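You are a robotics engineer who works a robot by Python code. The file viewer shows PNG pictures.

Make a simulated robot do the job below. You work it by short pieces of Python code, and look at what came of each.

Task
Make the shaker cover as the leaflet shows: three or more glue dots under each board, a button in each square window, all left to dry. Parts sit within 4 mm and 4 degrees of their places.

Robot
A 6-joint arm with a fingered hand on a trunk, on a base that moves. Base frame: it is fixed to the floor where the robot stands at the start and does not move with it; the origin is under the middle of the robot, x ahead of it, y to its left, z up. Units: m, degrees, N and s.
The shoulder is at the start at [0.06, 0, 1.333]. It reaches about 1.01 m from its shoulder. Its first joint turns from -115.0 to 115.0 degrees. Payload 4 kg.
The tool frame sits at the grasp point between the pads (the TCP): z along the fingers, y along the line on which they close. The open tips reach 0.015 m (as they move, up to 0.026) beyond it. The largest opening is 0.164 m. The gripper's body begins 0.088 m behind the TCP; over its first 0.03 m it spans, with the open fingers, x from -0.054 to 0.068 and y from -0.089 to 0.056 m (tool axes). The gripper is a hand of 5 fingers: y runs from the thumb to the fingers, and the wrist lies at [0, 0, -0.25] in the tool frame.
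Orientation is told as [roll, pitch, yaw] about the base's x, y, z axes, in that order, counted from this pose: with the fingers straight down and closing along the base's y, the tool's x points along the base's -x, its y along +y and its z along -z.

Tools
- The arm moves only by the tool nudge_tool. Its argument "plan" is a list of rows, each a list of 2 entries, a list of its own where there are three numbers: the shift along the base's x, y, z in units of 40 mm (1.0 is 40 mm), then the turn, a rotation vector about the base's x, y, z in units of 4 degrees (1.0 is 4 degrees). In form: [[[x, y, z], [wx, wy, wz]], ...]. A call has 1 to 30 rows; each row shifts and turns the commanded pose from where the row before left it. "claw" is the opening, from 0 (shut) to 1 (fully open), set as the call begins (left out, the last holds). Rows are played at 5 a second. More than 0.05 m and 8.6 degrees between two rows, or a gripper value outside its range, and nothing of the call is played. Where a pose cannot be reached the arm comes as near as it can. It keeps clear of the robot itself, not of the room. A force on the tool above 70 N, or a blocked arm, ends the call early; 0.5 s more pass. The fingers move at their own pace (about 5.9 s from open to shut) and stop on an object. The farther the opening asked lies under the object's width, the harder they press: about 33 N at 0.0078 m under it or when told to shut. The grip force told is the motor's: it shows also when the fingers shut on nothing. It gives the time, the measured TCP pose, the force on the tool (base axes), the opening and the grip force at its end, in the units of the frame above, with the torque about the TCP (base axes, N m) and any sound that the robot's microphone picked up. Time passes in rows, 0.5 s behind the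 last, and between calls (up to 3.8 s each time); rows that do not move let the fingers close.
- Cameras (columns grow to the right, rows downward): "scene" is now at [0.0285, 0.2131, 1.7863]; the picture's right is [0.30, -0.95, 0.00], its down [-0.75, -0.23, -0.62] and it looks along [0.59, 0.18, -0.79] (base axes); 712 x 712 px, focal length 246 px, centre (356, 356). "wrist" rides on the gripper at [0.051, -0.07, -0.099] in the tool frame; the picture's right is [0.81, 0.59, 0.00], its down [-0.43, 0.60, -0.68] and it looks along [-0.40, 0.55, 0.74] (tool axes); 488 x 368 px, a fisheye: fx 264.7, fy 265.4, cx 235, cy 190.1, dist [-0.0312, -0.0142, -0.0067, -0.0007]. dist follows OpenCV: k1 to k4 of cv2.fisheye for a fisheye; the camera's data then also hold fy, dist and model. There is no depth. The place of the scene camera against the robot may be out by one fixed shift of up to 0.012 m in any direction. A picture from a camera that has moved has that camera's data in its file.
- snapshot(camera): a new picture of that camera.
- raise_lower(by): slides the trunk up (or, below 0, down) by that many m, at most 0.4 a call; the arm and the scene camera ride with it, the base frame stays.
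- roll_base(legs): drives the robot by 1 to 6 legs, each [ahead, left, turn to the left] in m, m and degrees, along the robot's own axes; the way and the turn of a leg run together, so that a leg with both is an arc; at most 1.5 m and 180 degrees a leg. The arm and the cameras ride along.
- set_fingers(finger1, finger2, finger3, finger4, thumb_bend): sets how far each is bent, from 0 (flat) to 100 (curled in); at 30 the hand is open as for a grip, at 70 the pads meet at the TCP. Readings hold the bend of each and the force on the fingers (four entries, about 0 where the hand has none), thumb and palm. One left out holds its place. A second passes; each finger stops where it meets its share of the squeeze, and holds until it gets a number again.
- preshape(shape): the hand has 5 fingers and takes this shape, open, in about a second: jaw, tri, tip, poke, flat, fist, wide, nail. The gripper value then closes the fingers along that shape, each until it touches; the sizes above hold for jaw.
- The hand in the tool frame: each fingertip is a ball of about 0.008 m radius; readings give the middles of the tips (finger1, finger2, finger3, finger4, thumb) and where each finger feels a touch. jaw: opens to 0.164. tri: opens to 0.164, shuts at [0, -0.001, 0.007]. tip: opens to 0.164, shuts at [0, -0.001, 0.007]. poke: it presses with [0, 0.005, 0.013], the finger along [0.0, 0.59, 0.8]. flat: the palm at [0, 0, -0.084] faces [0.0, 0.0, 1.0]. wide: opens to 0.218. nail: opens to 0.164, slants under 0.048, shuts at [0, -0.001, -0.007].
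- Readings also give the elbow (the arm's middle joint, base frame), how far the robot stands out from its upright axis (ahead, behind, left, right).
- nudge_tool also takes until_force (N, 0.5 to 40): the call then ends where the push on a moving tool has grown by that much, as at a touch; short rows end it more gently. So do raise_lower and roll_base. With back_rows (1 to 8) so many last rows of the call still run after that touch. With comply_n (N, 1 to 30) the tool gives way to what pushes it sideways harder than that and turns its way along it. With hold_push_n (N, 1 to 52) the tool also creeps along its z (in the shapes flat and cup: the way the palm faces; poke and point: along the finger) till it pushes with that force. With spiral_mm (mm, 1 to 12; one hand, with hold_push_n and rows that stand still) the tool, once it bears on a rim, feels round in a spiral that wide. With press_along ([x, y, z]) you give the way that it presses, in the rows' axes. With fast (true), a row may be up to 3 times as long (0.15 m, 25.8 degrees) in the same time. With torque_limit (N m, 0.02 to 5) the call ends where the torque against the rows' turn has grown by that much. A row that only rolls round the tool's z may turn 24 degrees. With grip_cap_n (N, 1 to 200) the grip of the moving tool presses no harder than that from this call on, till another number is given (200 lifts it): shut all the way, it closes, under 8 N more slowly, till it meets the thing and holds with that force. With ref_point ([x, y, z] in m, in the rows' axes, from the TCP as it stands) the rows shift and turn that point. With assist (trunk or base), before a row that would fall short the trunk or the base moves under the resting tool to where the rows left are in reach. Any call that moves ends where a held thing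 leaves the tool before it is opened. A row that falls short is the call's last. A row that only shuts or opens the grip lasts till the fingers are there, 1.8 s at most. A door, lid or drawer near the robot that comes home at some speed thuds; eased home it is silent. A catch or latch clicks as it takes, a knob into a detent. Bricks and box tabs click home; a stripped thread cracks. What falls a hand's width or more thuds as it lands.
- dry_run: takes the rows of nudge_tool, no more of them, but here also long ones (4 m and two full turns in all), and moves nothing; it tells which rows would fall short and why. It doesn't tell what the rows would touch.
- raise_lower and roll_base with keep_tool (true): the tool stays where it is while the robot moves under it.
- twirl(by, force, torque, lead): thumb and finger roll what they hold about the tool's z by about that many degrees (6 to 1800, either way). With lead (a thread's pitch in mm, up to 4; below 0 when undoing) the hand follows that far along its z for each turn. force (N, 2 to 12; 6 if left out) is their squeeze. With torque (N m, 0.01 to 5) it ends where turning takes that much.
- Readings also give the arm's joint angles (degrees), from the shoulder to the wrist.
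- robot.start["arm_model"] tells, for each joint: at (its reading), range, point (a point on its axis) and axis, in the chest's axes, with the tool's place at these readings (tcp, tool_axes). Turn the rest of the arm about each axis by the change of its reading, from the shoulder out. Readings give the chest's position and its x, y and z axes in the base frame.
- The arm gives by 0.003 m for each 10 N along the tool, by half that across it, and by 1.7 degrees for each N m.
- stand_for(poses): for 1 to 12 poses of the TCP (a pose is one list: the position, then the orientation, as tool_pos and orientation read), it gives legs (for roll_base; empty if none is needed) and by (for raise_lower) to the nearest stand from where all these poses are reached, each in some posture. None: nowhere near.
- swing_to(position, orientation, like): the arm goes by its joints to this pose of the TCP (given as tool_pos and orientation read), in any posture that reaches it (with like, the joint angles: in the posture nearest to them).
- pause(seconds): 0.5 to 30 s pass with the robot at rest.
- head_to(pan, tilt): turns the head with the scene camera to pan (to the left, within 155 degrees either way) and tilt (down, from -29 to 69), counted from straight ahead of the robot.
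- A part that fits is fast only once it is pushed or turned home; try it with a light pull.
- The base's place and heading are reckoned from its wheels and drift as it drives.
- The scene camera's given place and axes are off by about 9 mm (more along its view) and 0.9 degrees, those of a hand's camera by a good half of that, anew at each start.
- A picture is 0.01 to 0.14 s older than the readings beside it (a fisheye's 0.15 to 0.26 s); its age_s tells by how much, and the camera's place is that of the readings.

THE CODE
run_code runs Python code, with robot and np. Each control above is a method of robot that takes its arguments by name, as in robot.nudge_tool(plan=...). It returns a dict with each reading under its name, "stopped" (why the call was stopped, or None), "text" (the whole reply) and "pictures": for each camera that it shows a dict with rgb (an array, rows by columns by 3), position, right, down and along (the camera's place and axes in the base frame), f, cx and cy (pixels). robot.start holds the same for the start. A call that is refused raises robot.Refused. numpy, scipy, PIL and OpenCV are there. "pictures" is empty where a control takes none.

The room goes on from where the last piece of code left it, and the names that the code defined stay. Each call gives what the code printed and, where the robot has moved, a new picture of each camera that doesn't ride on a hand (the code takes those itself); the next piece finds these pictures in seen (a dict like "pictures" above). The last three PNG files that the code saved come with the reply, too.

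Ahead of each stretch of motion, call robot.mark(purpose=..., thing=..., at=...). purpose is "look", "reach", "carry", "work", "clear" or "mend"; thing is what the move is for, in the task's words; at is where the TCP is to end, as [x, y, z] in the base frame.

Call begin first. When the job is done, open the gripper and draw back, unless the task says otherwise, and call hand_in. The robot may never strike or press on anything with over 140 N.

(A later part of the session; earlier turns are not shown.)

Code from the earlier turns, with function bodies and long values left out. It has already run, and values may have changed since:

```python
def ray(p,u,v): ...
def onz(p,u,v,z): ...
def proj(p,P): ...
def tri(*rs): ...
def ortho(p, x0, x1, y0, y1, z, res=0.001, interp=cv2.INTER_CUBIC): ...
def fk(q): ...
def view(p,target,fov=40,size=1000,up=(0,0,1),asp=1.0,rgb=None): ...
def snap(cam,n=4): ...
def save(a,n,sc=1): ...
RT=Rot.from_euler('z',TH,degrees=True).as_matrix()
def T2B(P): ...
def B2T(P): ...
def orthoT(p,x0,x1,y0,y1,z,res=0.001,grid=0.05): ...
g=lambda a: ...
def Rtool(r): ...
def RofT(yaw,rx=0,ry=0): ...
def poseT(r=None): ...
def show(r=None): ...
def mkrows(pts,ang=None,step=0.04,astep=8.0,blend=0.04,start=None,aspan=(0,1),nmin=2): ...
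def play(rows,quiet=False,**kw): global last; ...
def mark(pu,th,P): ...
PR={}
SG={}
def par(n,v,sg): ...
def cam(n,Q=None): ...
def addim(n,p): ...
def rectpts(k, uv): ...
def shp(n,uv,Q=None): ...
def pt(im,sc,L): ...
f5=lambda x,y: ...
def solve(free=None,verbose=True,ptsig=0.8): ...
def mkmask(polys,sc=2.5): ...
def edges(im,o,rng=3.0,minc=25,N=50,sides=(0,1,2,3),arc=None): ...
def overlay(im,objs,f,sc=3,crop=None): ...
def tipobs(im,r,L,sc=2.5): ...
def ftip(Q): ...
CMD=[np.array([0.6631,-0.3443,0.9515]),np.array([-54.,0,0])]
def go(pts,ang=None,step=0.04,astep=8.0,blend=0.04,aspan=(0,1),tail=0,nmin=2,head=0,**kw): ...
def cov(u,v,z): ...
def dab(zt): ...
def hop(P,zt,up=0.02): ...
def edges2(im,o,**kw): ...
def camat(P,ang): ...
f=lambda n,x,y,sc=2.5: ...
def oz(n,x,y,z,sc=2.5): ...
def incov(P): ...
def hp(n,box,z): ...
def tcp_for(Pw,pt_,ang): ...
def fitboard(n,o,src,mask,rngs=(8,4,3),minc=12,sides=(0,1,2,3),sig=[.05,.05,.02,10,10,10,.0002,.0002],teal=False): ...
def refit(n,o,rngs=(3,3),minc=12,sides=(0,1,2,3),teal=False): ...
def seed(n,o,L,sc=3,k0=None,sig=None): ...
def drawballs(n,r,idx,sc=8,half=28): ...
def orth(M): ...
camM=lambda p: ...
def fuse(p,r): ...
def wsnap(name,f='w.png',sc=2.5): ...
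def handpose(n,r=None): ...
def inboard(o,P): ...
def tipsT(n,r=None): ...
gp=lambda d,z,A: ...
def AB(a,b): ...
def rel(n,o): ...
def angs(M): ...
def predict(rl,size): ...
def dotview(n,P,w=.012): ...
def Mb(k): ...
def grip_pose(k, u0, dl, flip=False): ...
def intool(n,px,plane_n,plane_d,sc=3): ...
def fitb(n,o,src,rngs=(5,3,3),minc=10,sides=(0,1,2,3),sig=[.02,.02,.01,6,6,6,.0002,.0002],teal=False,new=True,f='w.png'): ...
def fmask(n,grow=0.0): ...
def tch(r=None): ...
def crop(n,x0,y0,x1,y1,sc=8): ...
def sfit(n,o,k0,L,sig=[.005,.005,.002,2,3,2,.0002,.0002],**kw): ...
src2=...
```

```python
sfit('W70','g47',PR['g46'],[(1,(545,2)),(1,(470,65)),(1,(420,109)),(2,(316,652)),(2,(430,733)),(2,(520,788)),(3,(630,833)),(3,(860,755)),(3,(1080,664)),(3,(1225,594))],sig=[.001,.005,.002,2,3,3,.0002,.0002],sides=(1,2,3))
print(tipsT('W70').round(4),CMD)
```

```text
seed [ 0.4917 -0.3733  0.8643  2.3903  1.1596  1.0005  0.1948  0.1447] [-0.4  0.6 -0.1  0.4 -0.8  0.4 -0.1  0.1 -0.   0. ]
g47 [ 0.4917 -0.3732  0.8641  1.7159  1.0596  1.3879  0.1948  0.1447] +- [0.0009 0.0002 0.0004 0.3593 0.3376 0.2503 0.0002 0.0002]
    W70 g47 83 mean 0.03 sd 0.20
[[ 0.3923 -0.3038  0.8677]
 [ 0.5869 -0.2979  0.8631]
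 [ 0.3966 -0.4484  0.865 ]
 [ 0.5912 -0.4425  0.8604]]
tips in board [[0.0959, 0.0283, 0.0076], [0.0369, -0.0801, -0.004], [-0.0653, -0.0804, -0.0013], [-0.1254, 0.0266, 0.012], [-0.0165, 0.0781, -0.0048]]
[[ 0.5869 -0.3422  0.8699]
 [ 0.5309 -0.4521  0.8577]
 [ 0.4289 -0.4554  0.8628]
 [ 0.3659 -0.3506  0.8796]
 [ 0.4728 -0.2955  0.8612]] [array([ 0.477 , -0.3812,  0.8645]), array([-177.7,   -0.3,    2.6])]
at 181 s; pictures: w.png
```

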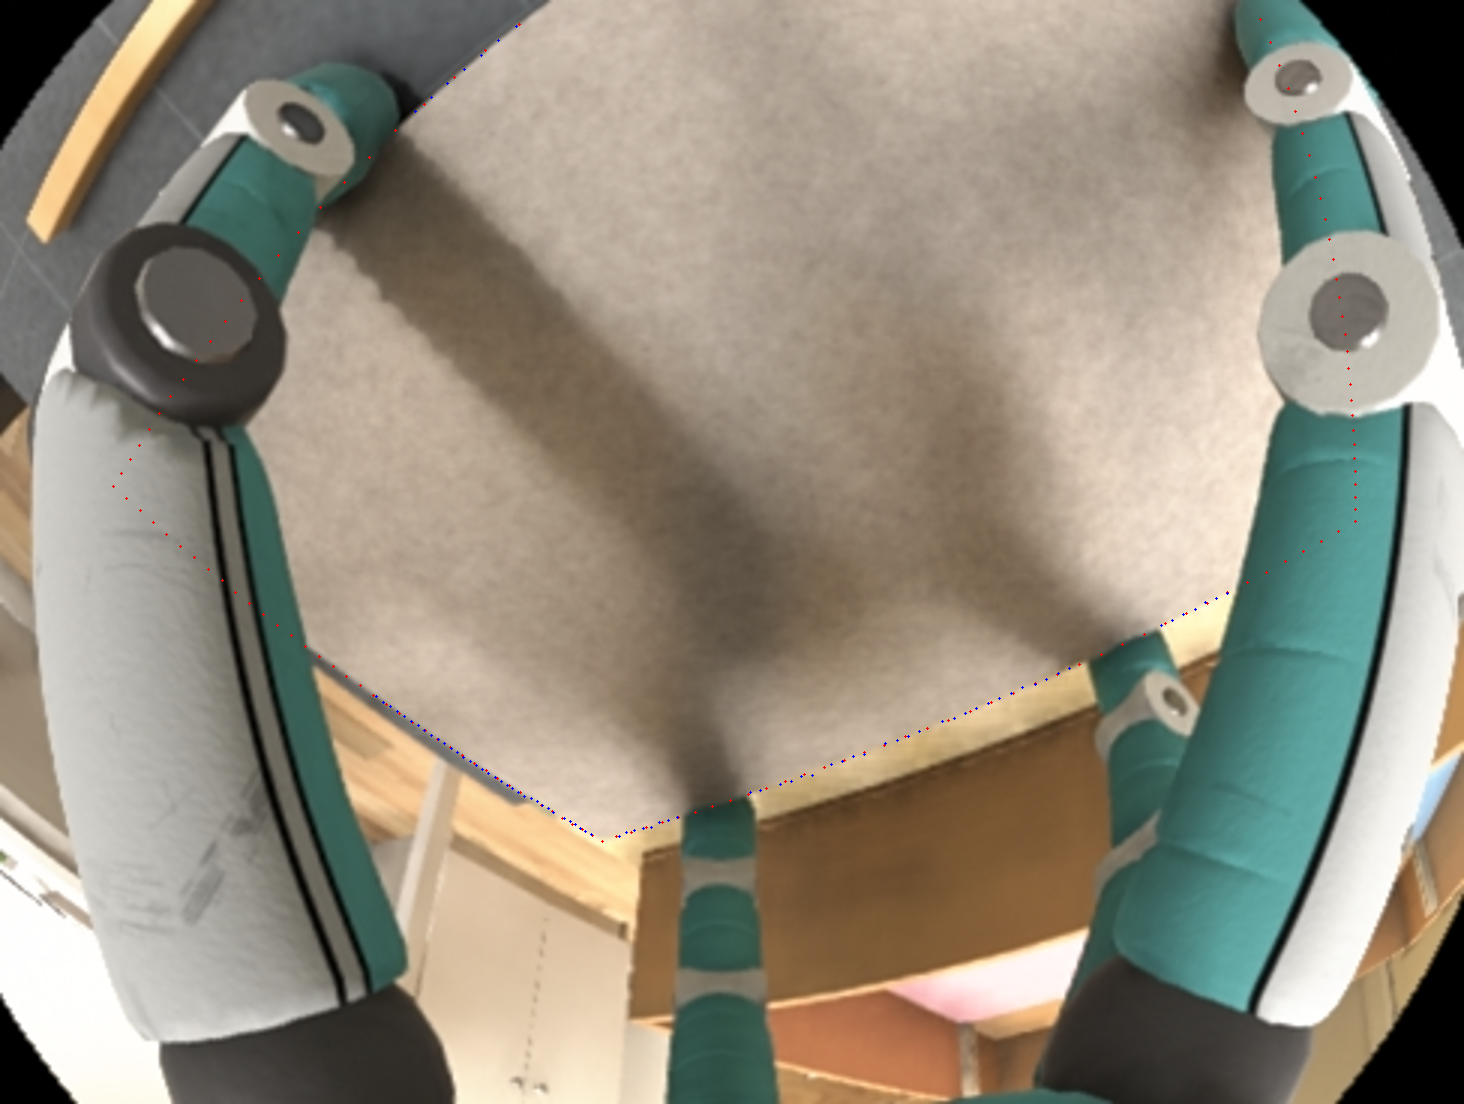

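```python
RL0=rel('W70','g47');print(RL0[0].round(4),angs(RL0[1]@np.diag([1,-1,-1])).round(2))
mark('carry','grey board',cov(-0.015,0.095,0.875))
r=go([[0.477,-0.381,0.880],[0.470,-0.329,0.883]],ang=[-178.5,0,0.5],step=0.025,blend=0.01);tch()
if r['stopped']: CMD[:]=list(poseT())
fitb('W71','g48',predict(RL0,[.1948,.1447]),rngs=(6,3,2),sig=[.001,.005,.003,2,3,3,.0002,.0002],minc=12,sides=(1,2,3))
RL=rel('W71','g48');print(RL[0].round(4),angs(RL[1]@np.diag([1,-1,-1])).round(2))
```

```text
[ 0.0163 -0.0075  0.0001] [0.7  1.19 1.34]
t 182.3 P [ 0.469  -0.3276  0.8829] ang [-178.7   -0.     0.5] F [0.6, -0.5, -0.3] M [-0.03, 0.0, 0.0] open 0.1085 gf 2.7 ff [0.0, 1.5, 1.0, 0.0, 2.5, 0.0] bend [5.0, 31.0, 31.0, 9.0, 33.0] stop None
   ['touch: [-, [0.0506, 0.0655, 0.0033], [-0.0516, 0.064, 0.0035], -, [-0.0008, -0.082, 0.001]]', "joints allow a turn about the tool's z of: [120.0, -220.0]"]
touch-tip [None, [-0.0008, -0.0067, -0.0026], [-0.0008, -0.0072, -0.0021], None, [-0.0007, 0.0047, -0.0036]]
tips [[0.1114, -0.0352, -0.0093], [0.0514, 0.0722, 0.0059], [-0.0508, 0.0712, 0.0056], [-0.11, -0.0362, -0.0086], [-0.0001, -0.0867, 0.0046]]
g48 [ 0.485  -0.3194  0.8827  0.4196  0.9063 -0.2397  0.1948  0.1447] +- [0.0009 0.0002 0.0004 0.3595 0.3566 0.2517 0.0002 0.0002]
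    W71 g48 81 mean -0.01 sd 0.10
[[ 0.3871 -0.2478  0.8834]
 [ 0.5819 -0.2463  0.8842]
 [ 0.3882 -0.3924  0.8811]
 [ 0.583  -0.391   0.882 ]]
tips in board [[0.0956, 0.0281, 0.0086], [0.0372, -0.0805, -0.0041], [-0.065, -0.0812, -0.0025], [-0.1257, 0.0255, 0.0107], [-0.0169, 0.0775, -0.0047]]
[ 0.0163 -0.008  -0.0001] [0.93 0.94 0.74]
at 182 s; pictures: scene, w.png
```

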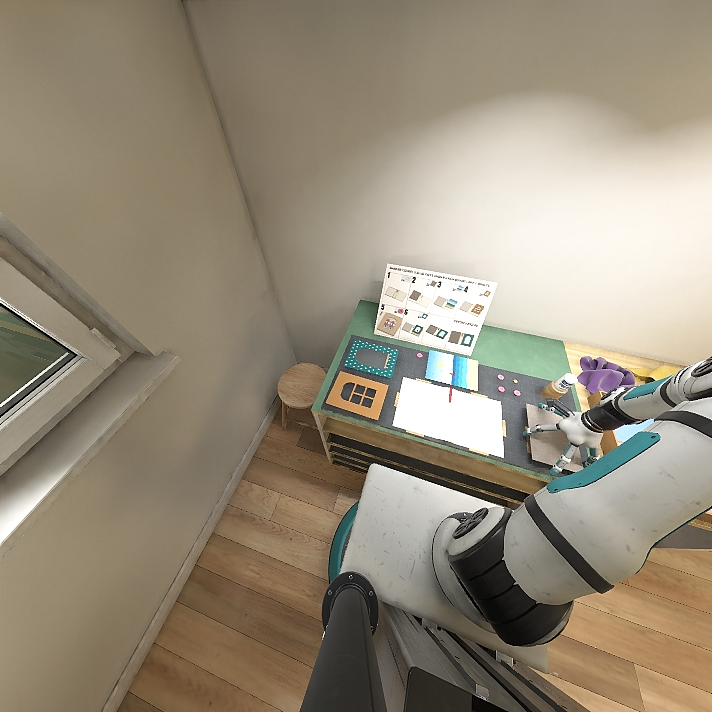

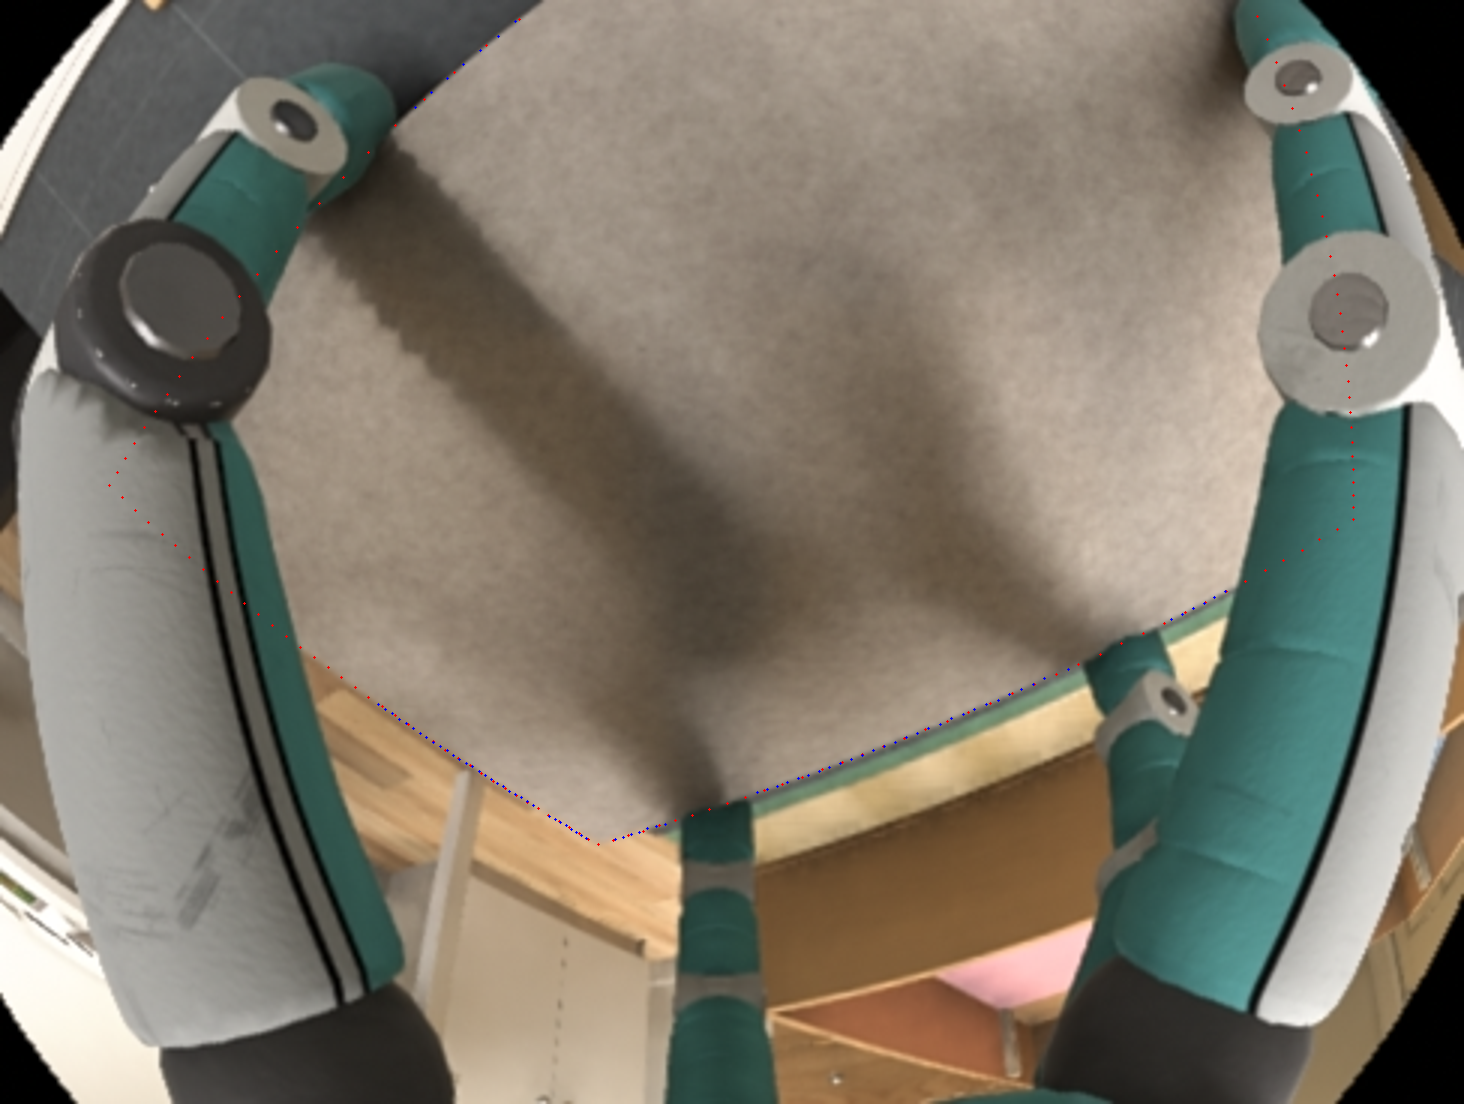

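```python
def place_pose(rl,C,yaw,ztcp,rx=0,ry=0):
    a=[-180.0,rx,ry]
    for i in range(3):
        M=RT.T@RofT(*a);a[0]+=((yaw-angs(M@rl[1])[0]+180)%360)-180
    M=RT.T@RofT(*a);P=np.array(C)-M@rl[0];P[2]=ztcp
    return P,a
PL,aL=place_pose(RL,cov(0,0.102,0),PR['cover'][3],0.884);print(PL,aL)
mark('carry','grey board',[PL[0],PL[1],0.873])
r=go([[0.465,-0.2,0.892],[PL[0],0.03,0.892],PL],ang=aL,step=0.045,blend=0.05,tail=1);tch()
if r['stopped']: CMD[:]=list(poseT())
fitb('W72','g49',predict(RL,[.1948,.1447]),rngs=(4,3,2),sig=[.001,.005,.003,2,3,3,.0002,.0002],minc=12,sides=(1,2,3),f=None)
overlay('W72',['g49','cover'],'w.png')
RL=rel('W72','g49');print(RL[0].round(4),angs(RL[1]@np.diag([1,-1,-1])).round(2));print(incov(PR['g49'][:3]),incov(tipsT('W72')),tipsT('W72')[:,2])
```

```text
[0.45518563 0.09590278 0.884     ] [np.float64(-178.05292465696382), 0, 0]
t 185.7 P [0.4565 0.0969 0.8817] ang [-178.3    0.1    0.2] F [0.5, -0.8, 1.0] M [0.04, -0.02, -0.02] open 0.1085 gf 2.0 ff [0.0, 1.6, 0.9, 0.1, 2.4, 0.0] bend [5.0, 31.0, 31.0, 9.0, 33.0] stop None
   ['touch: [-, [0.0502, 0.0655, 0.0026], [-0.051, 0.0645, 0.0047], -, [0.0, -0.0802, 0.0008]]', "joints allow a turn about the tool's z of: [70.0, -270.0]"]
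touch-tip [None, [-0.0012, -0.0067, -0.0033], [-0.0002, -0.0067, -0.0009], None, [0.0001, 0.0065, -0.0038]]
tips [[0.1114, -0.0352, -0.0093], [0.0514, 0.0722, 0.0059], [-0.0508, 0.0712, 0.0056], [-0.11, -0.0362, -0.0086], [-0.0001, -0.0867, 0.0046]]
g49 [ 0.4724  0.1048  0.882   0.5682  1.7164 -0.4537  0.1948  0.1447] +- [0.0009 0.0002 0.0004 0.3603 0.3521 0.2496 0.0002 0.0002]
    W72 g49 85 mean 0.01 sd 0.15
[[0.3743 0.1761 0.8834]
 [0.5691 0.178  0.885 ]
 [0.3757 0.0315 0.879 ]
 [0.5705 0.0334 0.8806]]
tips in board [[0.0954, 0.0288, 0.0081], [0.0376, -0.0802, -0.0034], [-0.0646, -0.0814, -0.0019], [-0.1259, 0.0251, 0.0101], [-0.0173, 0.0775, -0.0058]]
[ 0.0164 -0.0079 -0.0003] [1.23 1.55 0.7 ]
[0.00116352 0.1022442 ] [[ 0.09674105  0.13006167]
 [ 0.03816732  0.02188839]
 [-0.06403524  0.02148714]
 [-0.12465298  0.12802961]
 [-0.01549924  0.180064  ]] [0.8917901  0.87651075 0.87714886 0.89181957 0.87838886]
at 186 s; pictures: scene, w.png
```

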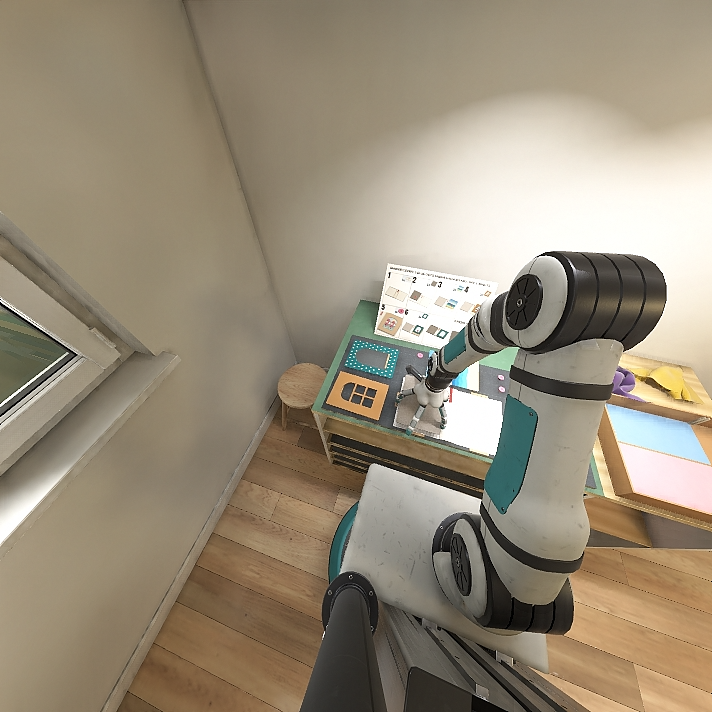

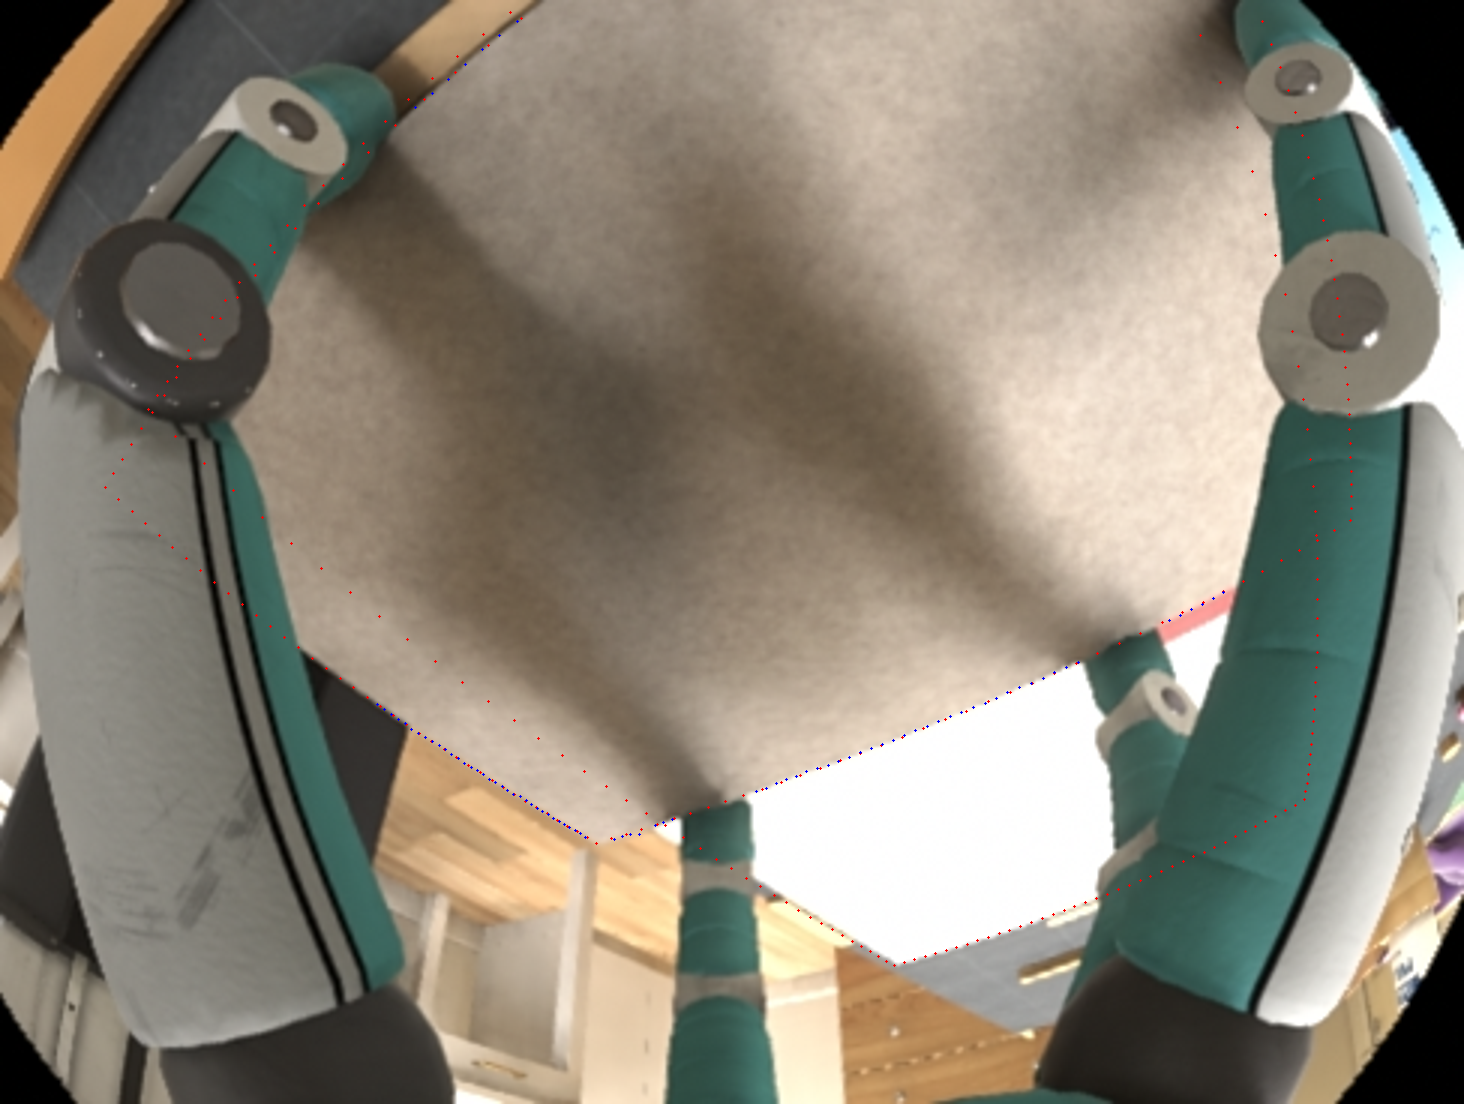

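```python
r=go([[PL[0]-0.0005,PL[1],0.866]],ang=[aL[0]+0.3,-1.0,0],step=0.004,until_force=2.5,aspan=(0,0.5));tch()
fitb('W73','g50',predict(RL,[.1948,.1447]),rngs=(4,3,2),sig=[.001,.005,.003,2,3,3,.0002,.0002],minc=12,sides=(1,2,3),f=None)
overlay('W73',['g50','cover'],'w.png')
print(incov(PR['g50'][:3]),incov(tipsT('W73')),tipsT('W73')[:,2])
```

```text
t 187.5 P [0.4556 0.0967 0.8709] ang [-177.8   -0.8   -0. ] F [0.0, 1.3, 2.1] M [0.11, 0.08, -0.05] open 0.107 gf 5.6 ff [0.0, 1.8, 3.3, 0.0, 6.0, 0.0] bend [5.0, 30.0, 31.0, 9.0, 33.0] stop stopped in row 7: the force on the tool changed by as much as was asked; the commanded pose now lies on the row's line, as far along as the tool got
   ['touch: [-, [0.0526, 0.066, 0.0017], [-0.0507, 0.069, 0.0069], -, [0.0001, -0.0825, 0.0052]]', "joints allow a turn about the tool's z of: [60.0, -280.0]", "stopped in row 7: the force on the tool changed by as much as was asked; the commanded pose now lies on the row's line, as far along as the tool got"]
touch-tip [None, [0.0006, -0.0072, -0.004], [0.0001, -0.0033, 0.0012], None, [-0.0004, 0.0023, -0.001]]
tips [[0.1114, -0.0352, -0.0093], [0.052, 0.0732, 0.0057], [-0.0508, 0.0723, 0.0057], [-0.11, -0.0362, -0.0086], [0.0005, -0.0848, 0.0062]]
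g50 [ 0.4715  0.1041  0.8707  1.3407  0.6632 -0.8105  0.1948  0.1447] +- [0.001  0.0002 0.0005 0.371  0.373  0.256  0.0002 0.0002]
    W73 g50 86 mean 0.02 sd 0.18
[[0.3724 0.1741 0.8702]
 [0.5672 0.1787 0.873 ]
 [0.3758 0.0295 0.8685]
 [0.5706 0.034  0.8713]]
tips in board [[0.0954, 0.0286, 0.0077], [0.0374, -0.081, -0.0037], [-0.0654, -0.0816, -0.0022], [-0.126, 0.0263, 0.0103], [-0.0165, 0.0762, -0.0074]]
[0.00025112 0.10158636] [[ 0.0953616   0.13061427]
 [ 0.03817824  0.02083475]
 [-0.06461878  0.01964241]
 [-0.12601298  0.12709882]
 [-0.01652719  0.17773271]] [0.8801303  0.86662325 0.86665381 0.87950887 0.86400663]
at 188 s; pictures: scene, w.png
```

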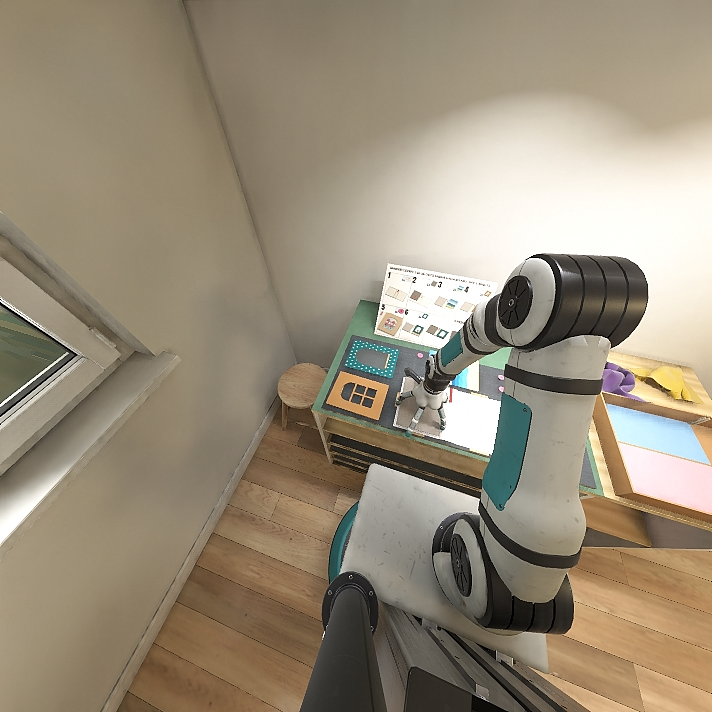

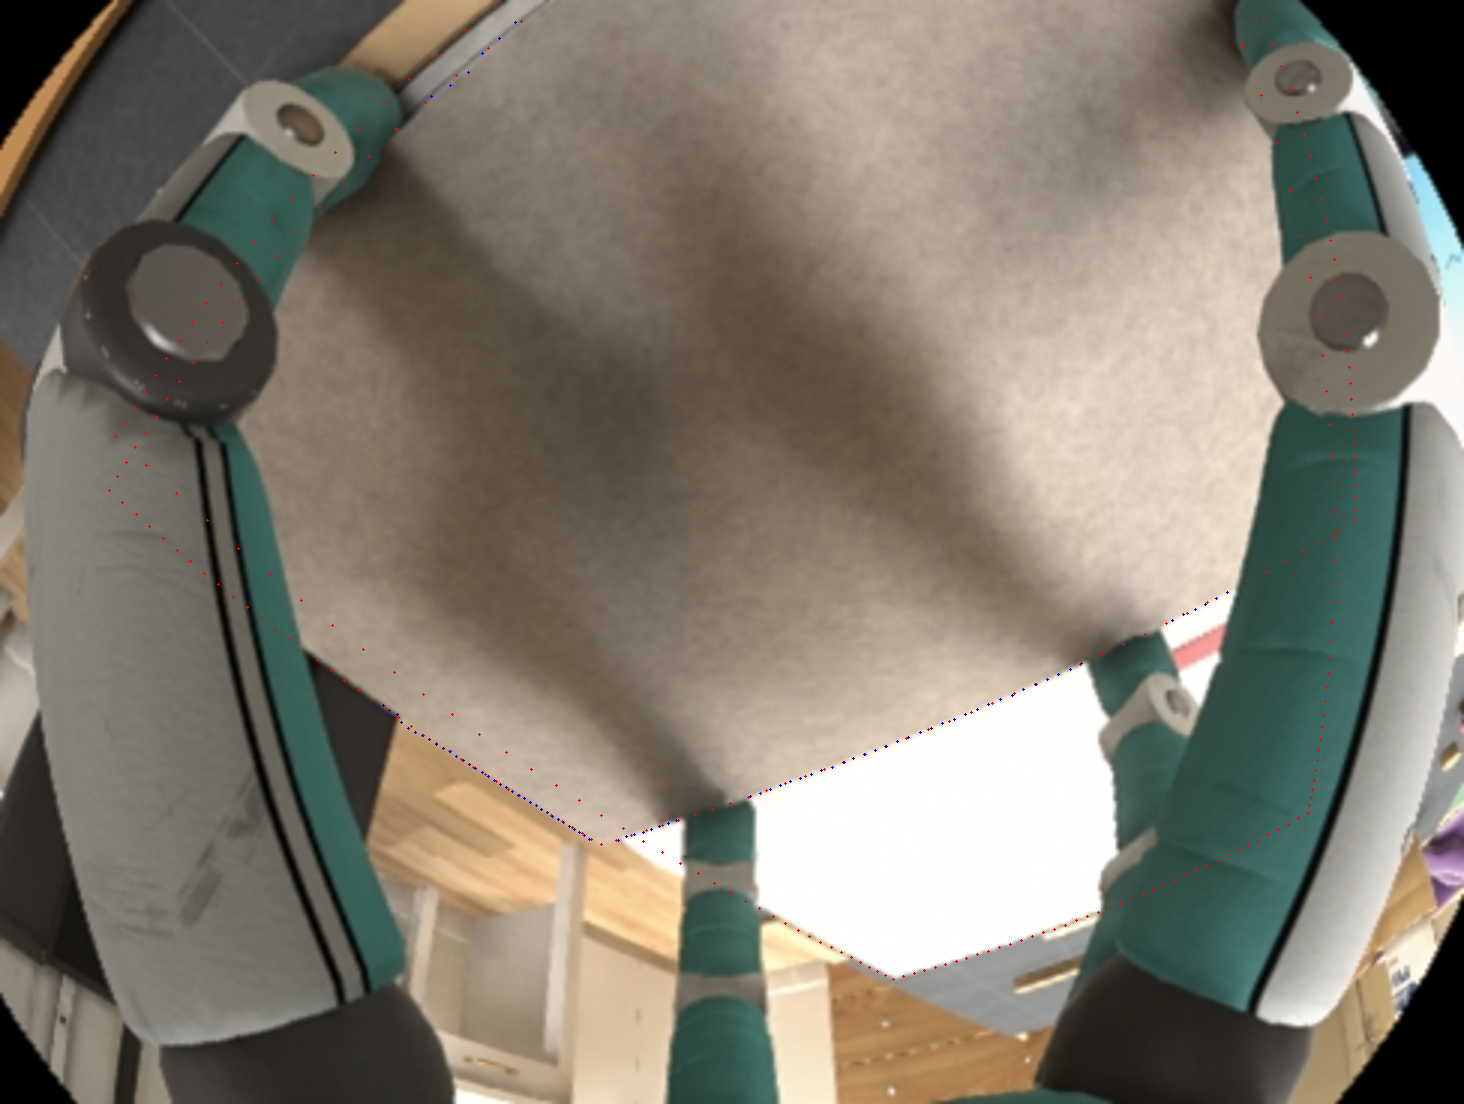

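```python
CMD[:]=[np.array([PL[0]-0.0005,PL[1],0.8702]),np.array([aL[0]+0.3,-1.0,0])]
mark('clear','grey board',[PL[0],PL[1],0.93])
r=go([CMD[0]+[0,0,0.002]],nmin=1,tail=3,claw=1.0);tch()
k=np.r_[cov(0,0.102,0.8572),1.0,0,0,.1948,.1447]
fitb('W74','g51',k,rngs=(5,3,2),sig=[.004,.005,.002,2,1,1,.0002,.0002],minc=12,f=None)
overlay('W74',['g51','cover'],'w.png')
print(incov(PR['g51'][:3]),incov(tipsT('W74')),tipsT('W74')[:,2])
```

```text
t 188.8 P [0.456  0.0963 0.8726] ang [-177.8   -0.9   -0. ] F [0.1, 0.7, 0.7] M [0.04, -0.02, 0.03] open 0.1638 gf 0.0 ff [0.1, 0.0, 0.0, 0.0, 0.0, 0.0] bend [26.0, 29.0, 29.0, 27.0, 28.0] stop None
   ['mean force: [-0.08, -0.04, -0.15]', "joints allow a turn about the tool's z of: [60.0, -280.0]"]
g51 [ 0.473   0.1051  0.8604  2.5775  0.5713 -0.2812  0.1948  0.1447] +- [0.0004 0.0002 0.0002 0.2349 0.2076 0.2103 0.0002 0.0002]
    W74 g51 105 mean -0.01 sd 0.77
[[0.3725 0.173  0.8606]
 [0.5671 0.1817 0.8616]
 [0.379  0.0284 0.8592]
 [0.5736 0.0372 0.8602]]
tips in board [[0.0732, 0.019, 0.0074], [0.0353, -0.0835, 0.0091], [-0.0712, -0.0814, 0.008], [-0.1056, 0.0202, 0.0084], [-0.0167, 0.0808, 0.0041]]
[0.00180991 0.10254927] [[ 0.07441933  0.12342517]
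 [ 0.03932836  0.01994385]
 [-0.0671807   0.01913453]
 [-0.1043439   0.11979368]
 [-0.017078    0.18283361]] [0.86835029 0.86885986 0.86726186 0.86845877 0.86516181]
at 189 s; pictures: scene, w.png
```

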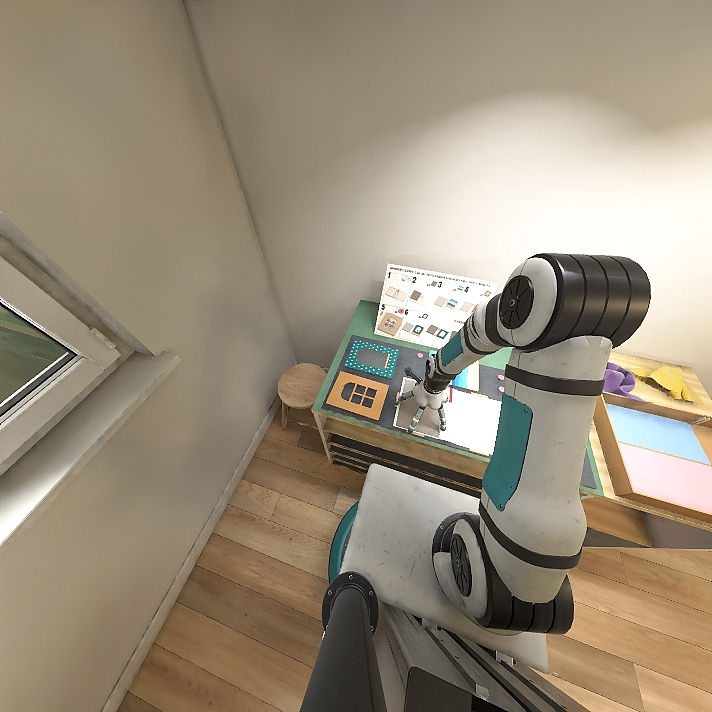

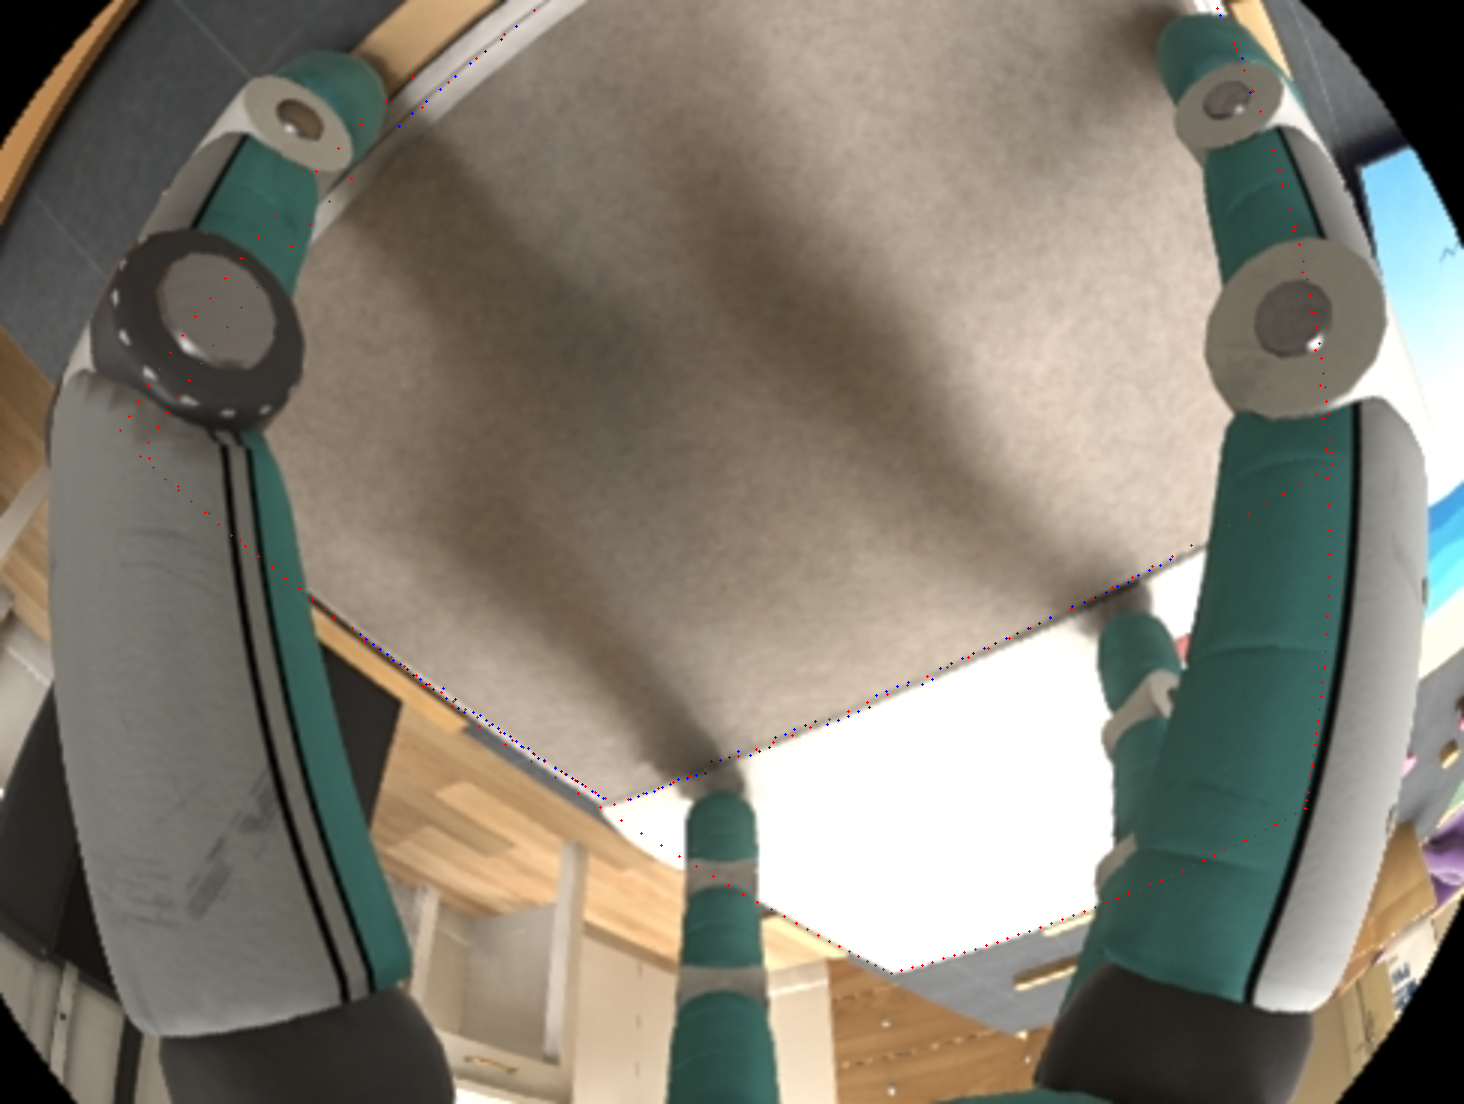

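```python
sfit('W74','g51',k,[(1,(585,2)),(1,(500,67)),(1,(440,118)),(1,(330,222)),(2,(330,607)),(2,(480,714)),(2,(590,788)),(3,(640,792)),(3,(860,708)),(3,(1050,618)),(3,(1195,547)),(0,(1195,5))],sig=[.004,.005,.002,2,1,1,.0002,.0002],f=None)
print(incov(PR['g51'][:3]))
r=go([[0.456,0.096,0.93],[0.47,0.07,0.985]],ang=[-180,0,0],step=0.04,blend=0.03,aspan=(0.3,1),tail=1)
fitb('W75','g52',PR['g51'],rngs=(3,2),sig=[.004,.005,.001,2,.5,.5,.0002,.0002],minc=20,f=None)
save(orthoT(cam('W75'),0.35,0.6,-0.02,0.21,0.856,res=0.00025),'m.png')
overlay('W75',['g52','cover'],'w.png');print(incov(PR['g52'][:3]))
```

```text
seed [ 0.4709  0.1021  0.8573  1.867  -0.091  -0.2815  0.1947  0.1448] [ 0.6  0.5  0.1 -2.  -1.1  1.2  1.2  0.   1.8 -0.8  0.5 -0.6]
g51 [ 0.4721  0.1022  0.8572  1.6659 -0.1     0.302   0.1947  0.1448] +- [0.0013 0.0001 0.0006 0.4634 0.4508 0.391  0.0002 0.0002]
    W74 g51 94 mean -0.00 sd 0.38
[[0.3727 0.1718 0.8576]
 [0.5674 0.1774 0.8566]
 [0.3769 0.027  0.8579]
 [0.5716 0.0327 0.8568]]
tips in board [[0.0738, 0.0229, 0.0116], [0.0375, -0.0802, 0.0117], [-0.069, -0.0798, 0.0095], [-0.105, 0.0212, 0.0107], [-0.017, 0.0833, 0.008]]
[0.00085692 0.09971251]
t 190.5 P [0.4727 0.0703 0.9852] ang [-179.8   -0.4   -0. ] F [0.5, 0.2, -0.1] M [-0.01, -0.01, 0.01] open 0.164 gf 0.0 ff [0.0, 0.0, 0.0, 0.1, 0.0, 0.0] bend [30.0, 30.0, 30.0, 29.0, 29.0] stop None
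   ["joints allow a turn about the tool's z of: [70.0, -270.0]"]
g52 [0.471  0.1019 0.8557 1.2347 0.203  0.055  0.1948 0.1447] +- [0.0003 0.0002 0.0003 0.1643 0.306  0.326  0.0002 0.0002]
    W75 g52 166 mean 0.01 sd 0.09
[[0.3721 0.1721 0.856 ]
 [0.5668 0.1763 0.8559]
 [0.3752 0.0274 0.8555]
 [0.57   0.0316 0.8554]]
tips in board [[0.088, -0.0067, 0.1224], [0.0531, -0.107, 0.1251], [-0.0535, -0.1039, 0.1229], [-0.084, -0.0034, 0.1232], [0.003, 0.0577, 0.122]]
[-0.00026084  0.09936925]
at 191 s; pictures: scene, m.png, w.png
```

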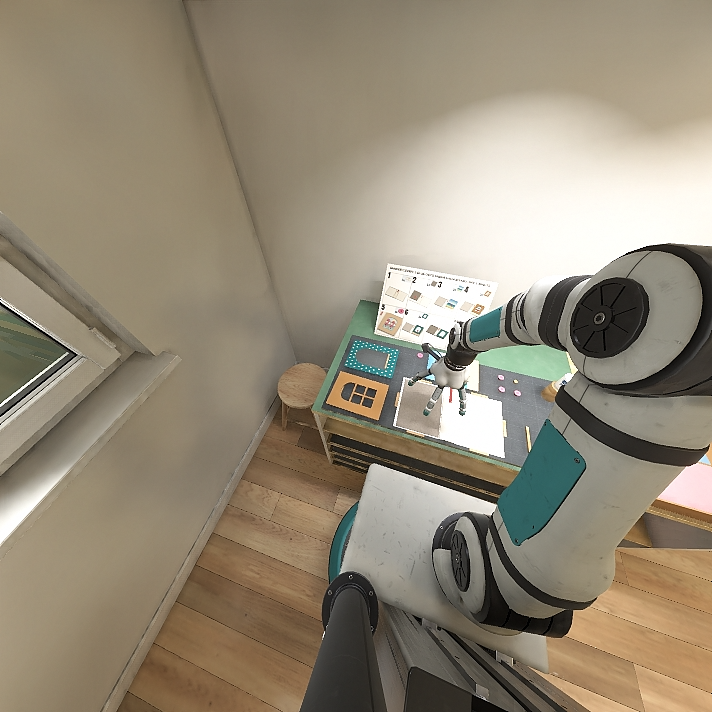

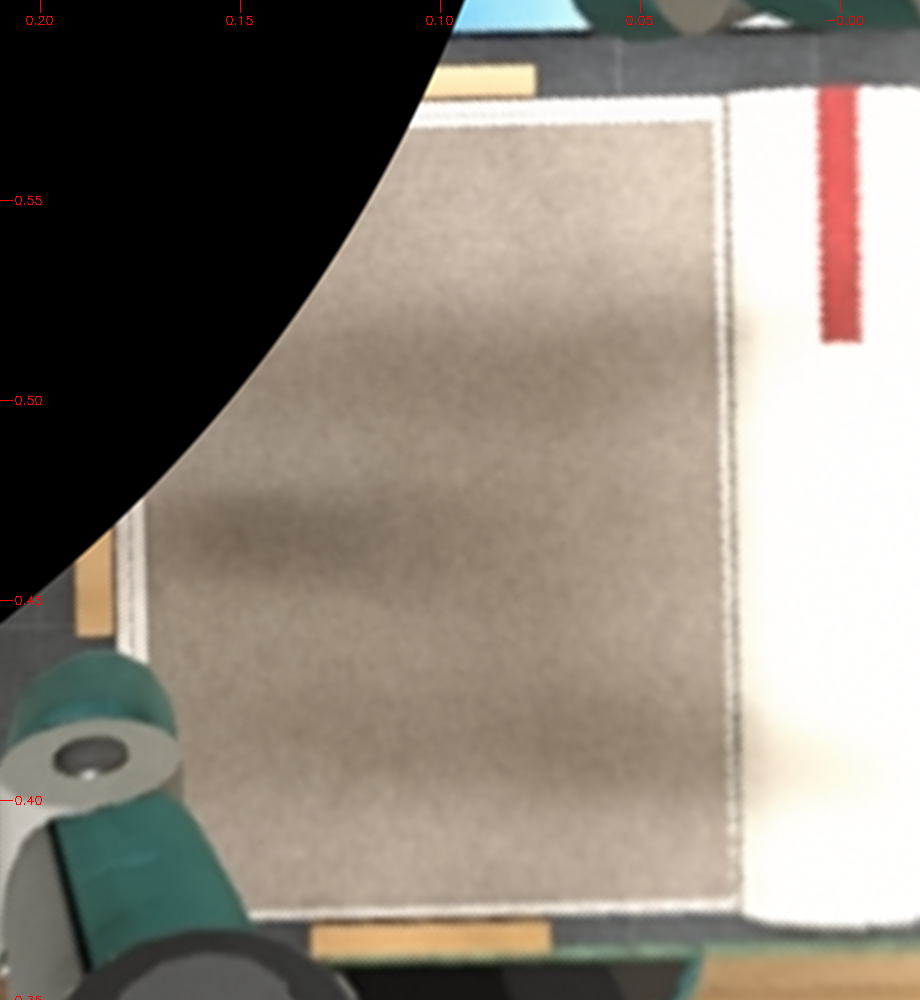

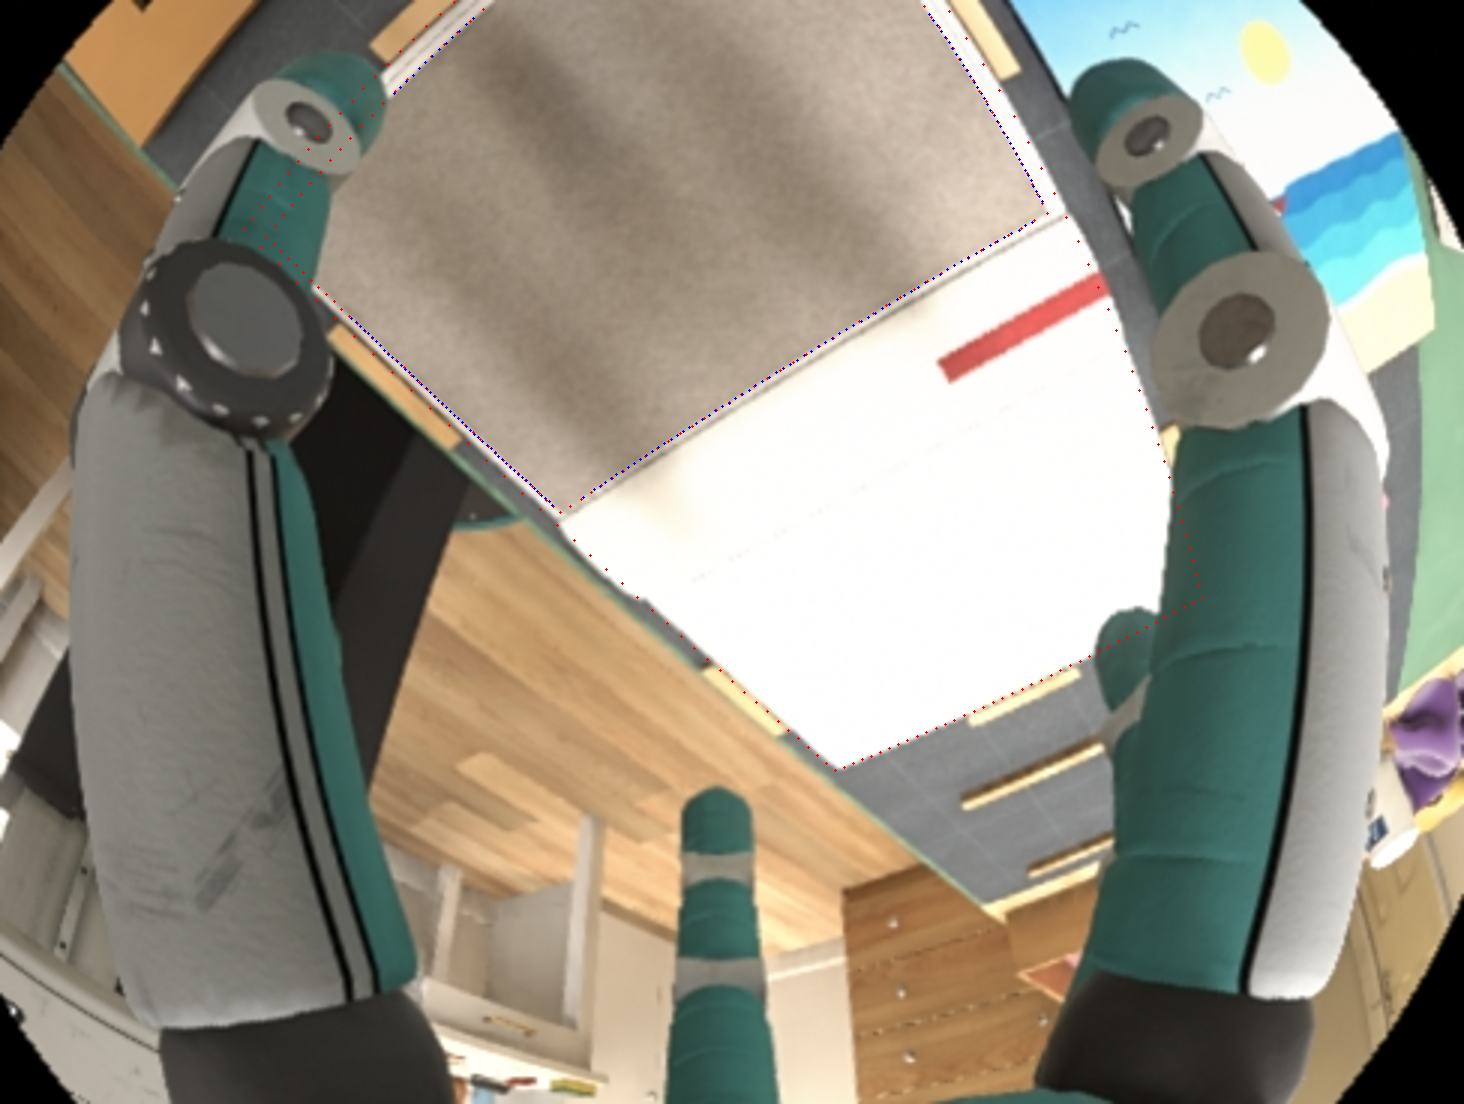

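```python
INNER=False
par('cv2',PR['cover'].copy(),[.005,.005,.0003,2,.02,.02,.001,.001])
src3=src2.replace("if o=='cover':","if o=='cover' or o[:2]=='cv':");exec(src3)
SG['eW75']=(np.zeros(6),np.array([.0005,.0005,.0015,.3,.3,.3]))
par('g52',np.r_[PR['g52'][:2],0.8572,1.2,0,0,.1948,.1447],[.005,.005,.0003,2,.05,.05,.0005,.0005])
for i in range(3):
    # outer edge of the cover: look a little outward
    INNER=False;edges('W75','cv2',rng=1.6,minc=30,N=80)
    INNER=True;edges('W75','g52',rng=1.8,minc=20,N=70)
    solve(['cv2','g52','eW75'],verbose=2 if i==2 else 0)
def inobj(o,P):
    k=PR[o];a=np.radians(k[3]);d=np.array(P)[...,:2]-k[:2];return d@np.array([[np.cos(a),-np.sin(a)],[np.sin(a),np.cos(a)]])
print(inobj('cv2',PR['g52'][:3]))
overlay('W75',['g52','cv2'],'w.png',sc=4,crop=(90,0,420,280))
save(orthoT(cam('W9'),0.44,0.6,0.0,0.21,0.8551,res=0.0002),'m.png')
```

```text
cv2 [ 0.4737  0.0009  0.8551  0.9708 -0.0001  0.0013  0.206   0.3599] +- [0.0013 0.002  0.0003 0.3248 0.02   0.02   0.0006 0.001 ]
g52 [ 0.4704  0.1023  0.8571  1.2944  0.0055 -0.0042  0.1947  0.1444] +- [0.0012 0.0009 0.0003 0.3187 0.0496 0.0498 0.0004 0.0003]
eW75 [-0.      0.      0.0012  0.0342  0.1353 -0.0084] +- [0.0005 0.0005 0.0006 0.1637 0.2303 0.2899]
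    W75 g52 167 mean 0.01 sd 0.08
    W75 cv2 64 mean -0.03 sd 0.09
[-0.00151615  0.10144682]
at 191 s; pictures: w.png, m.png
```

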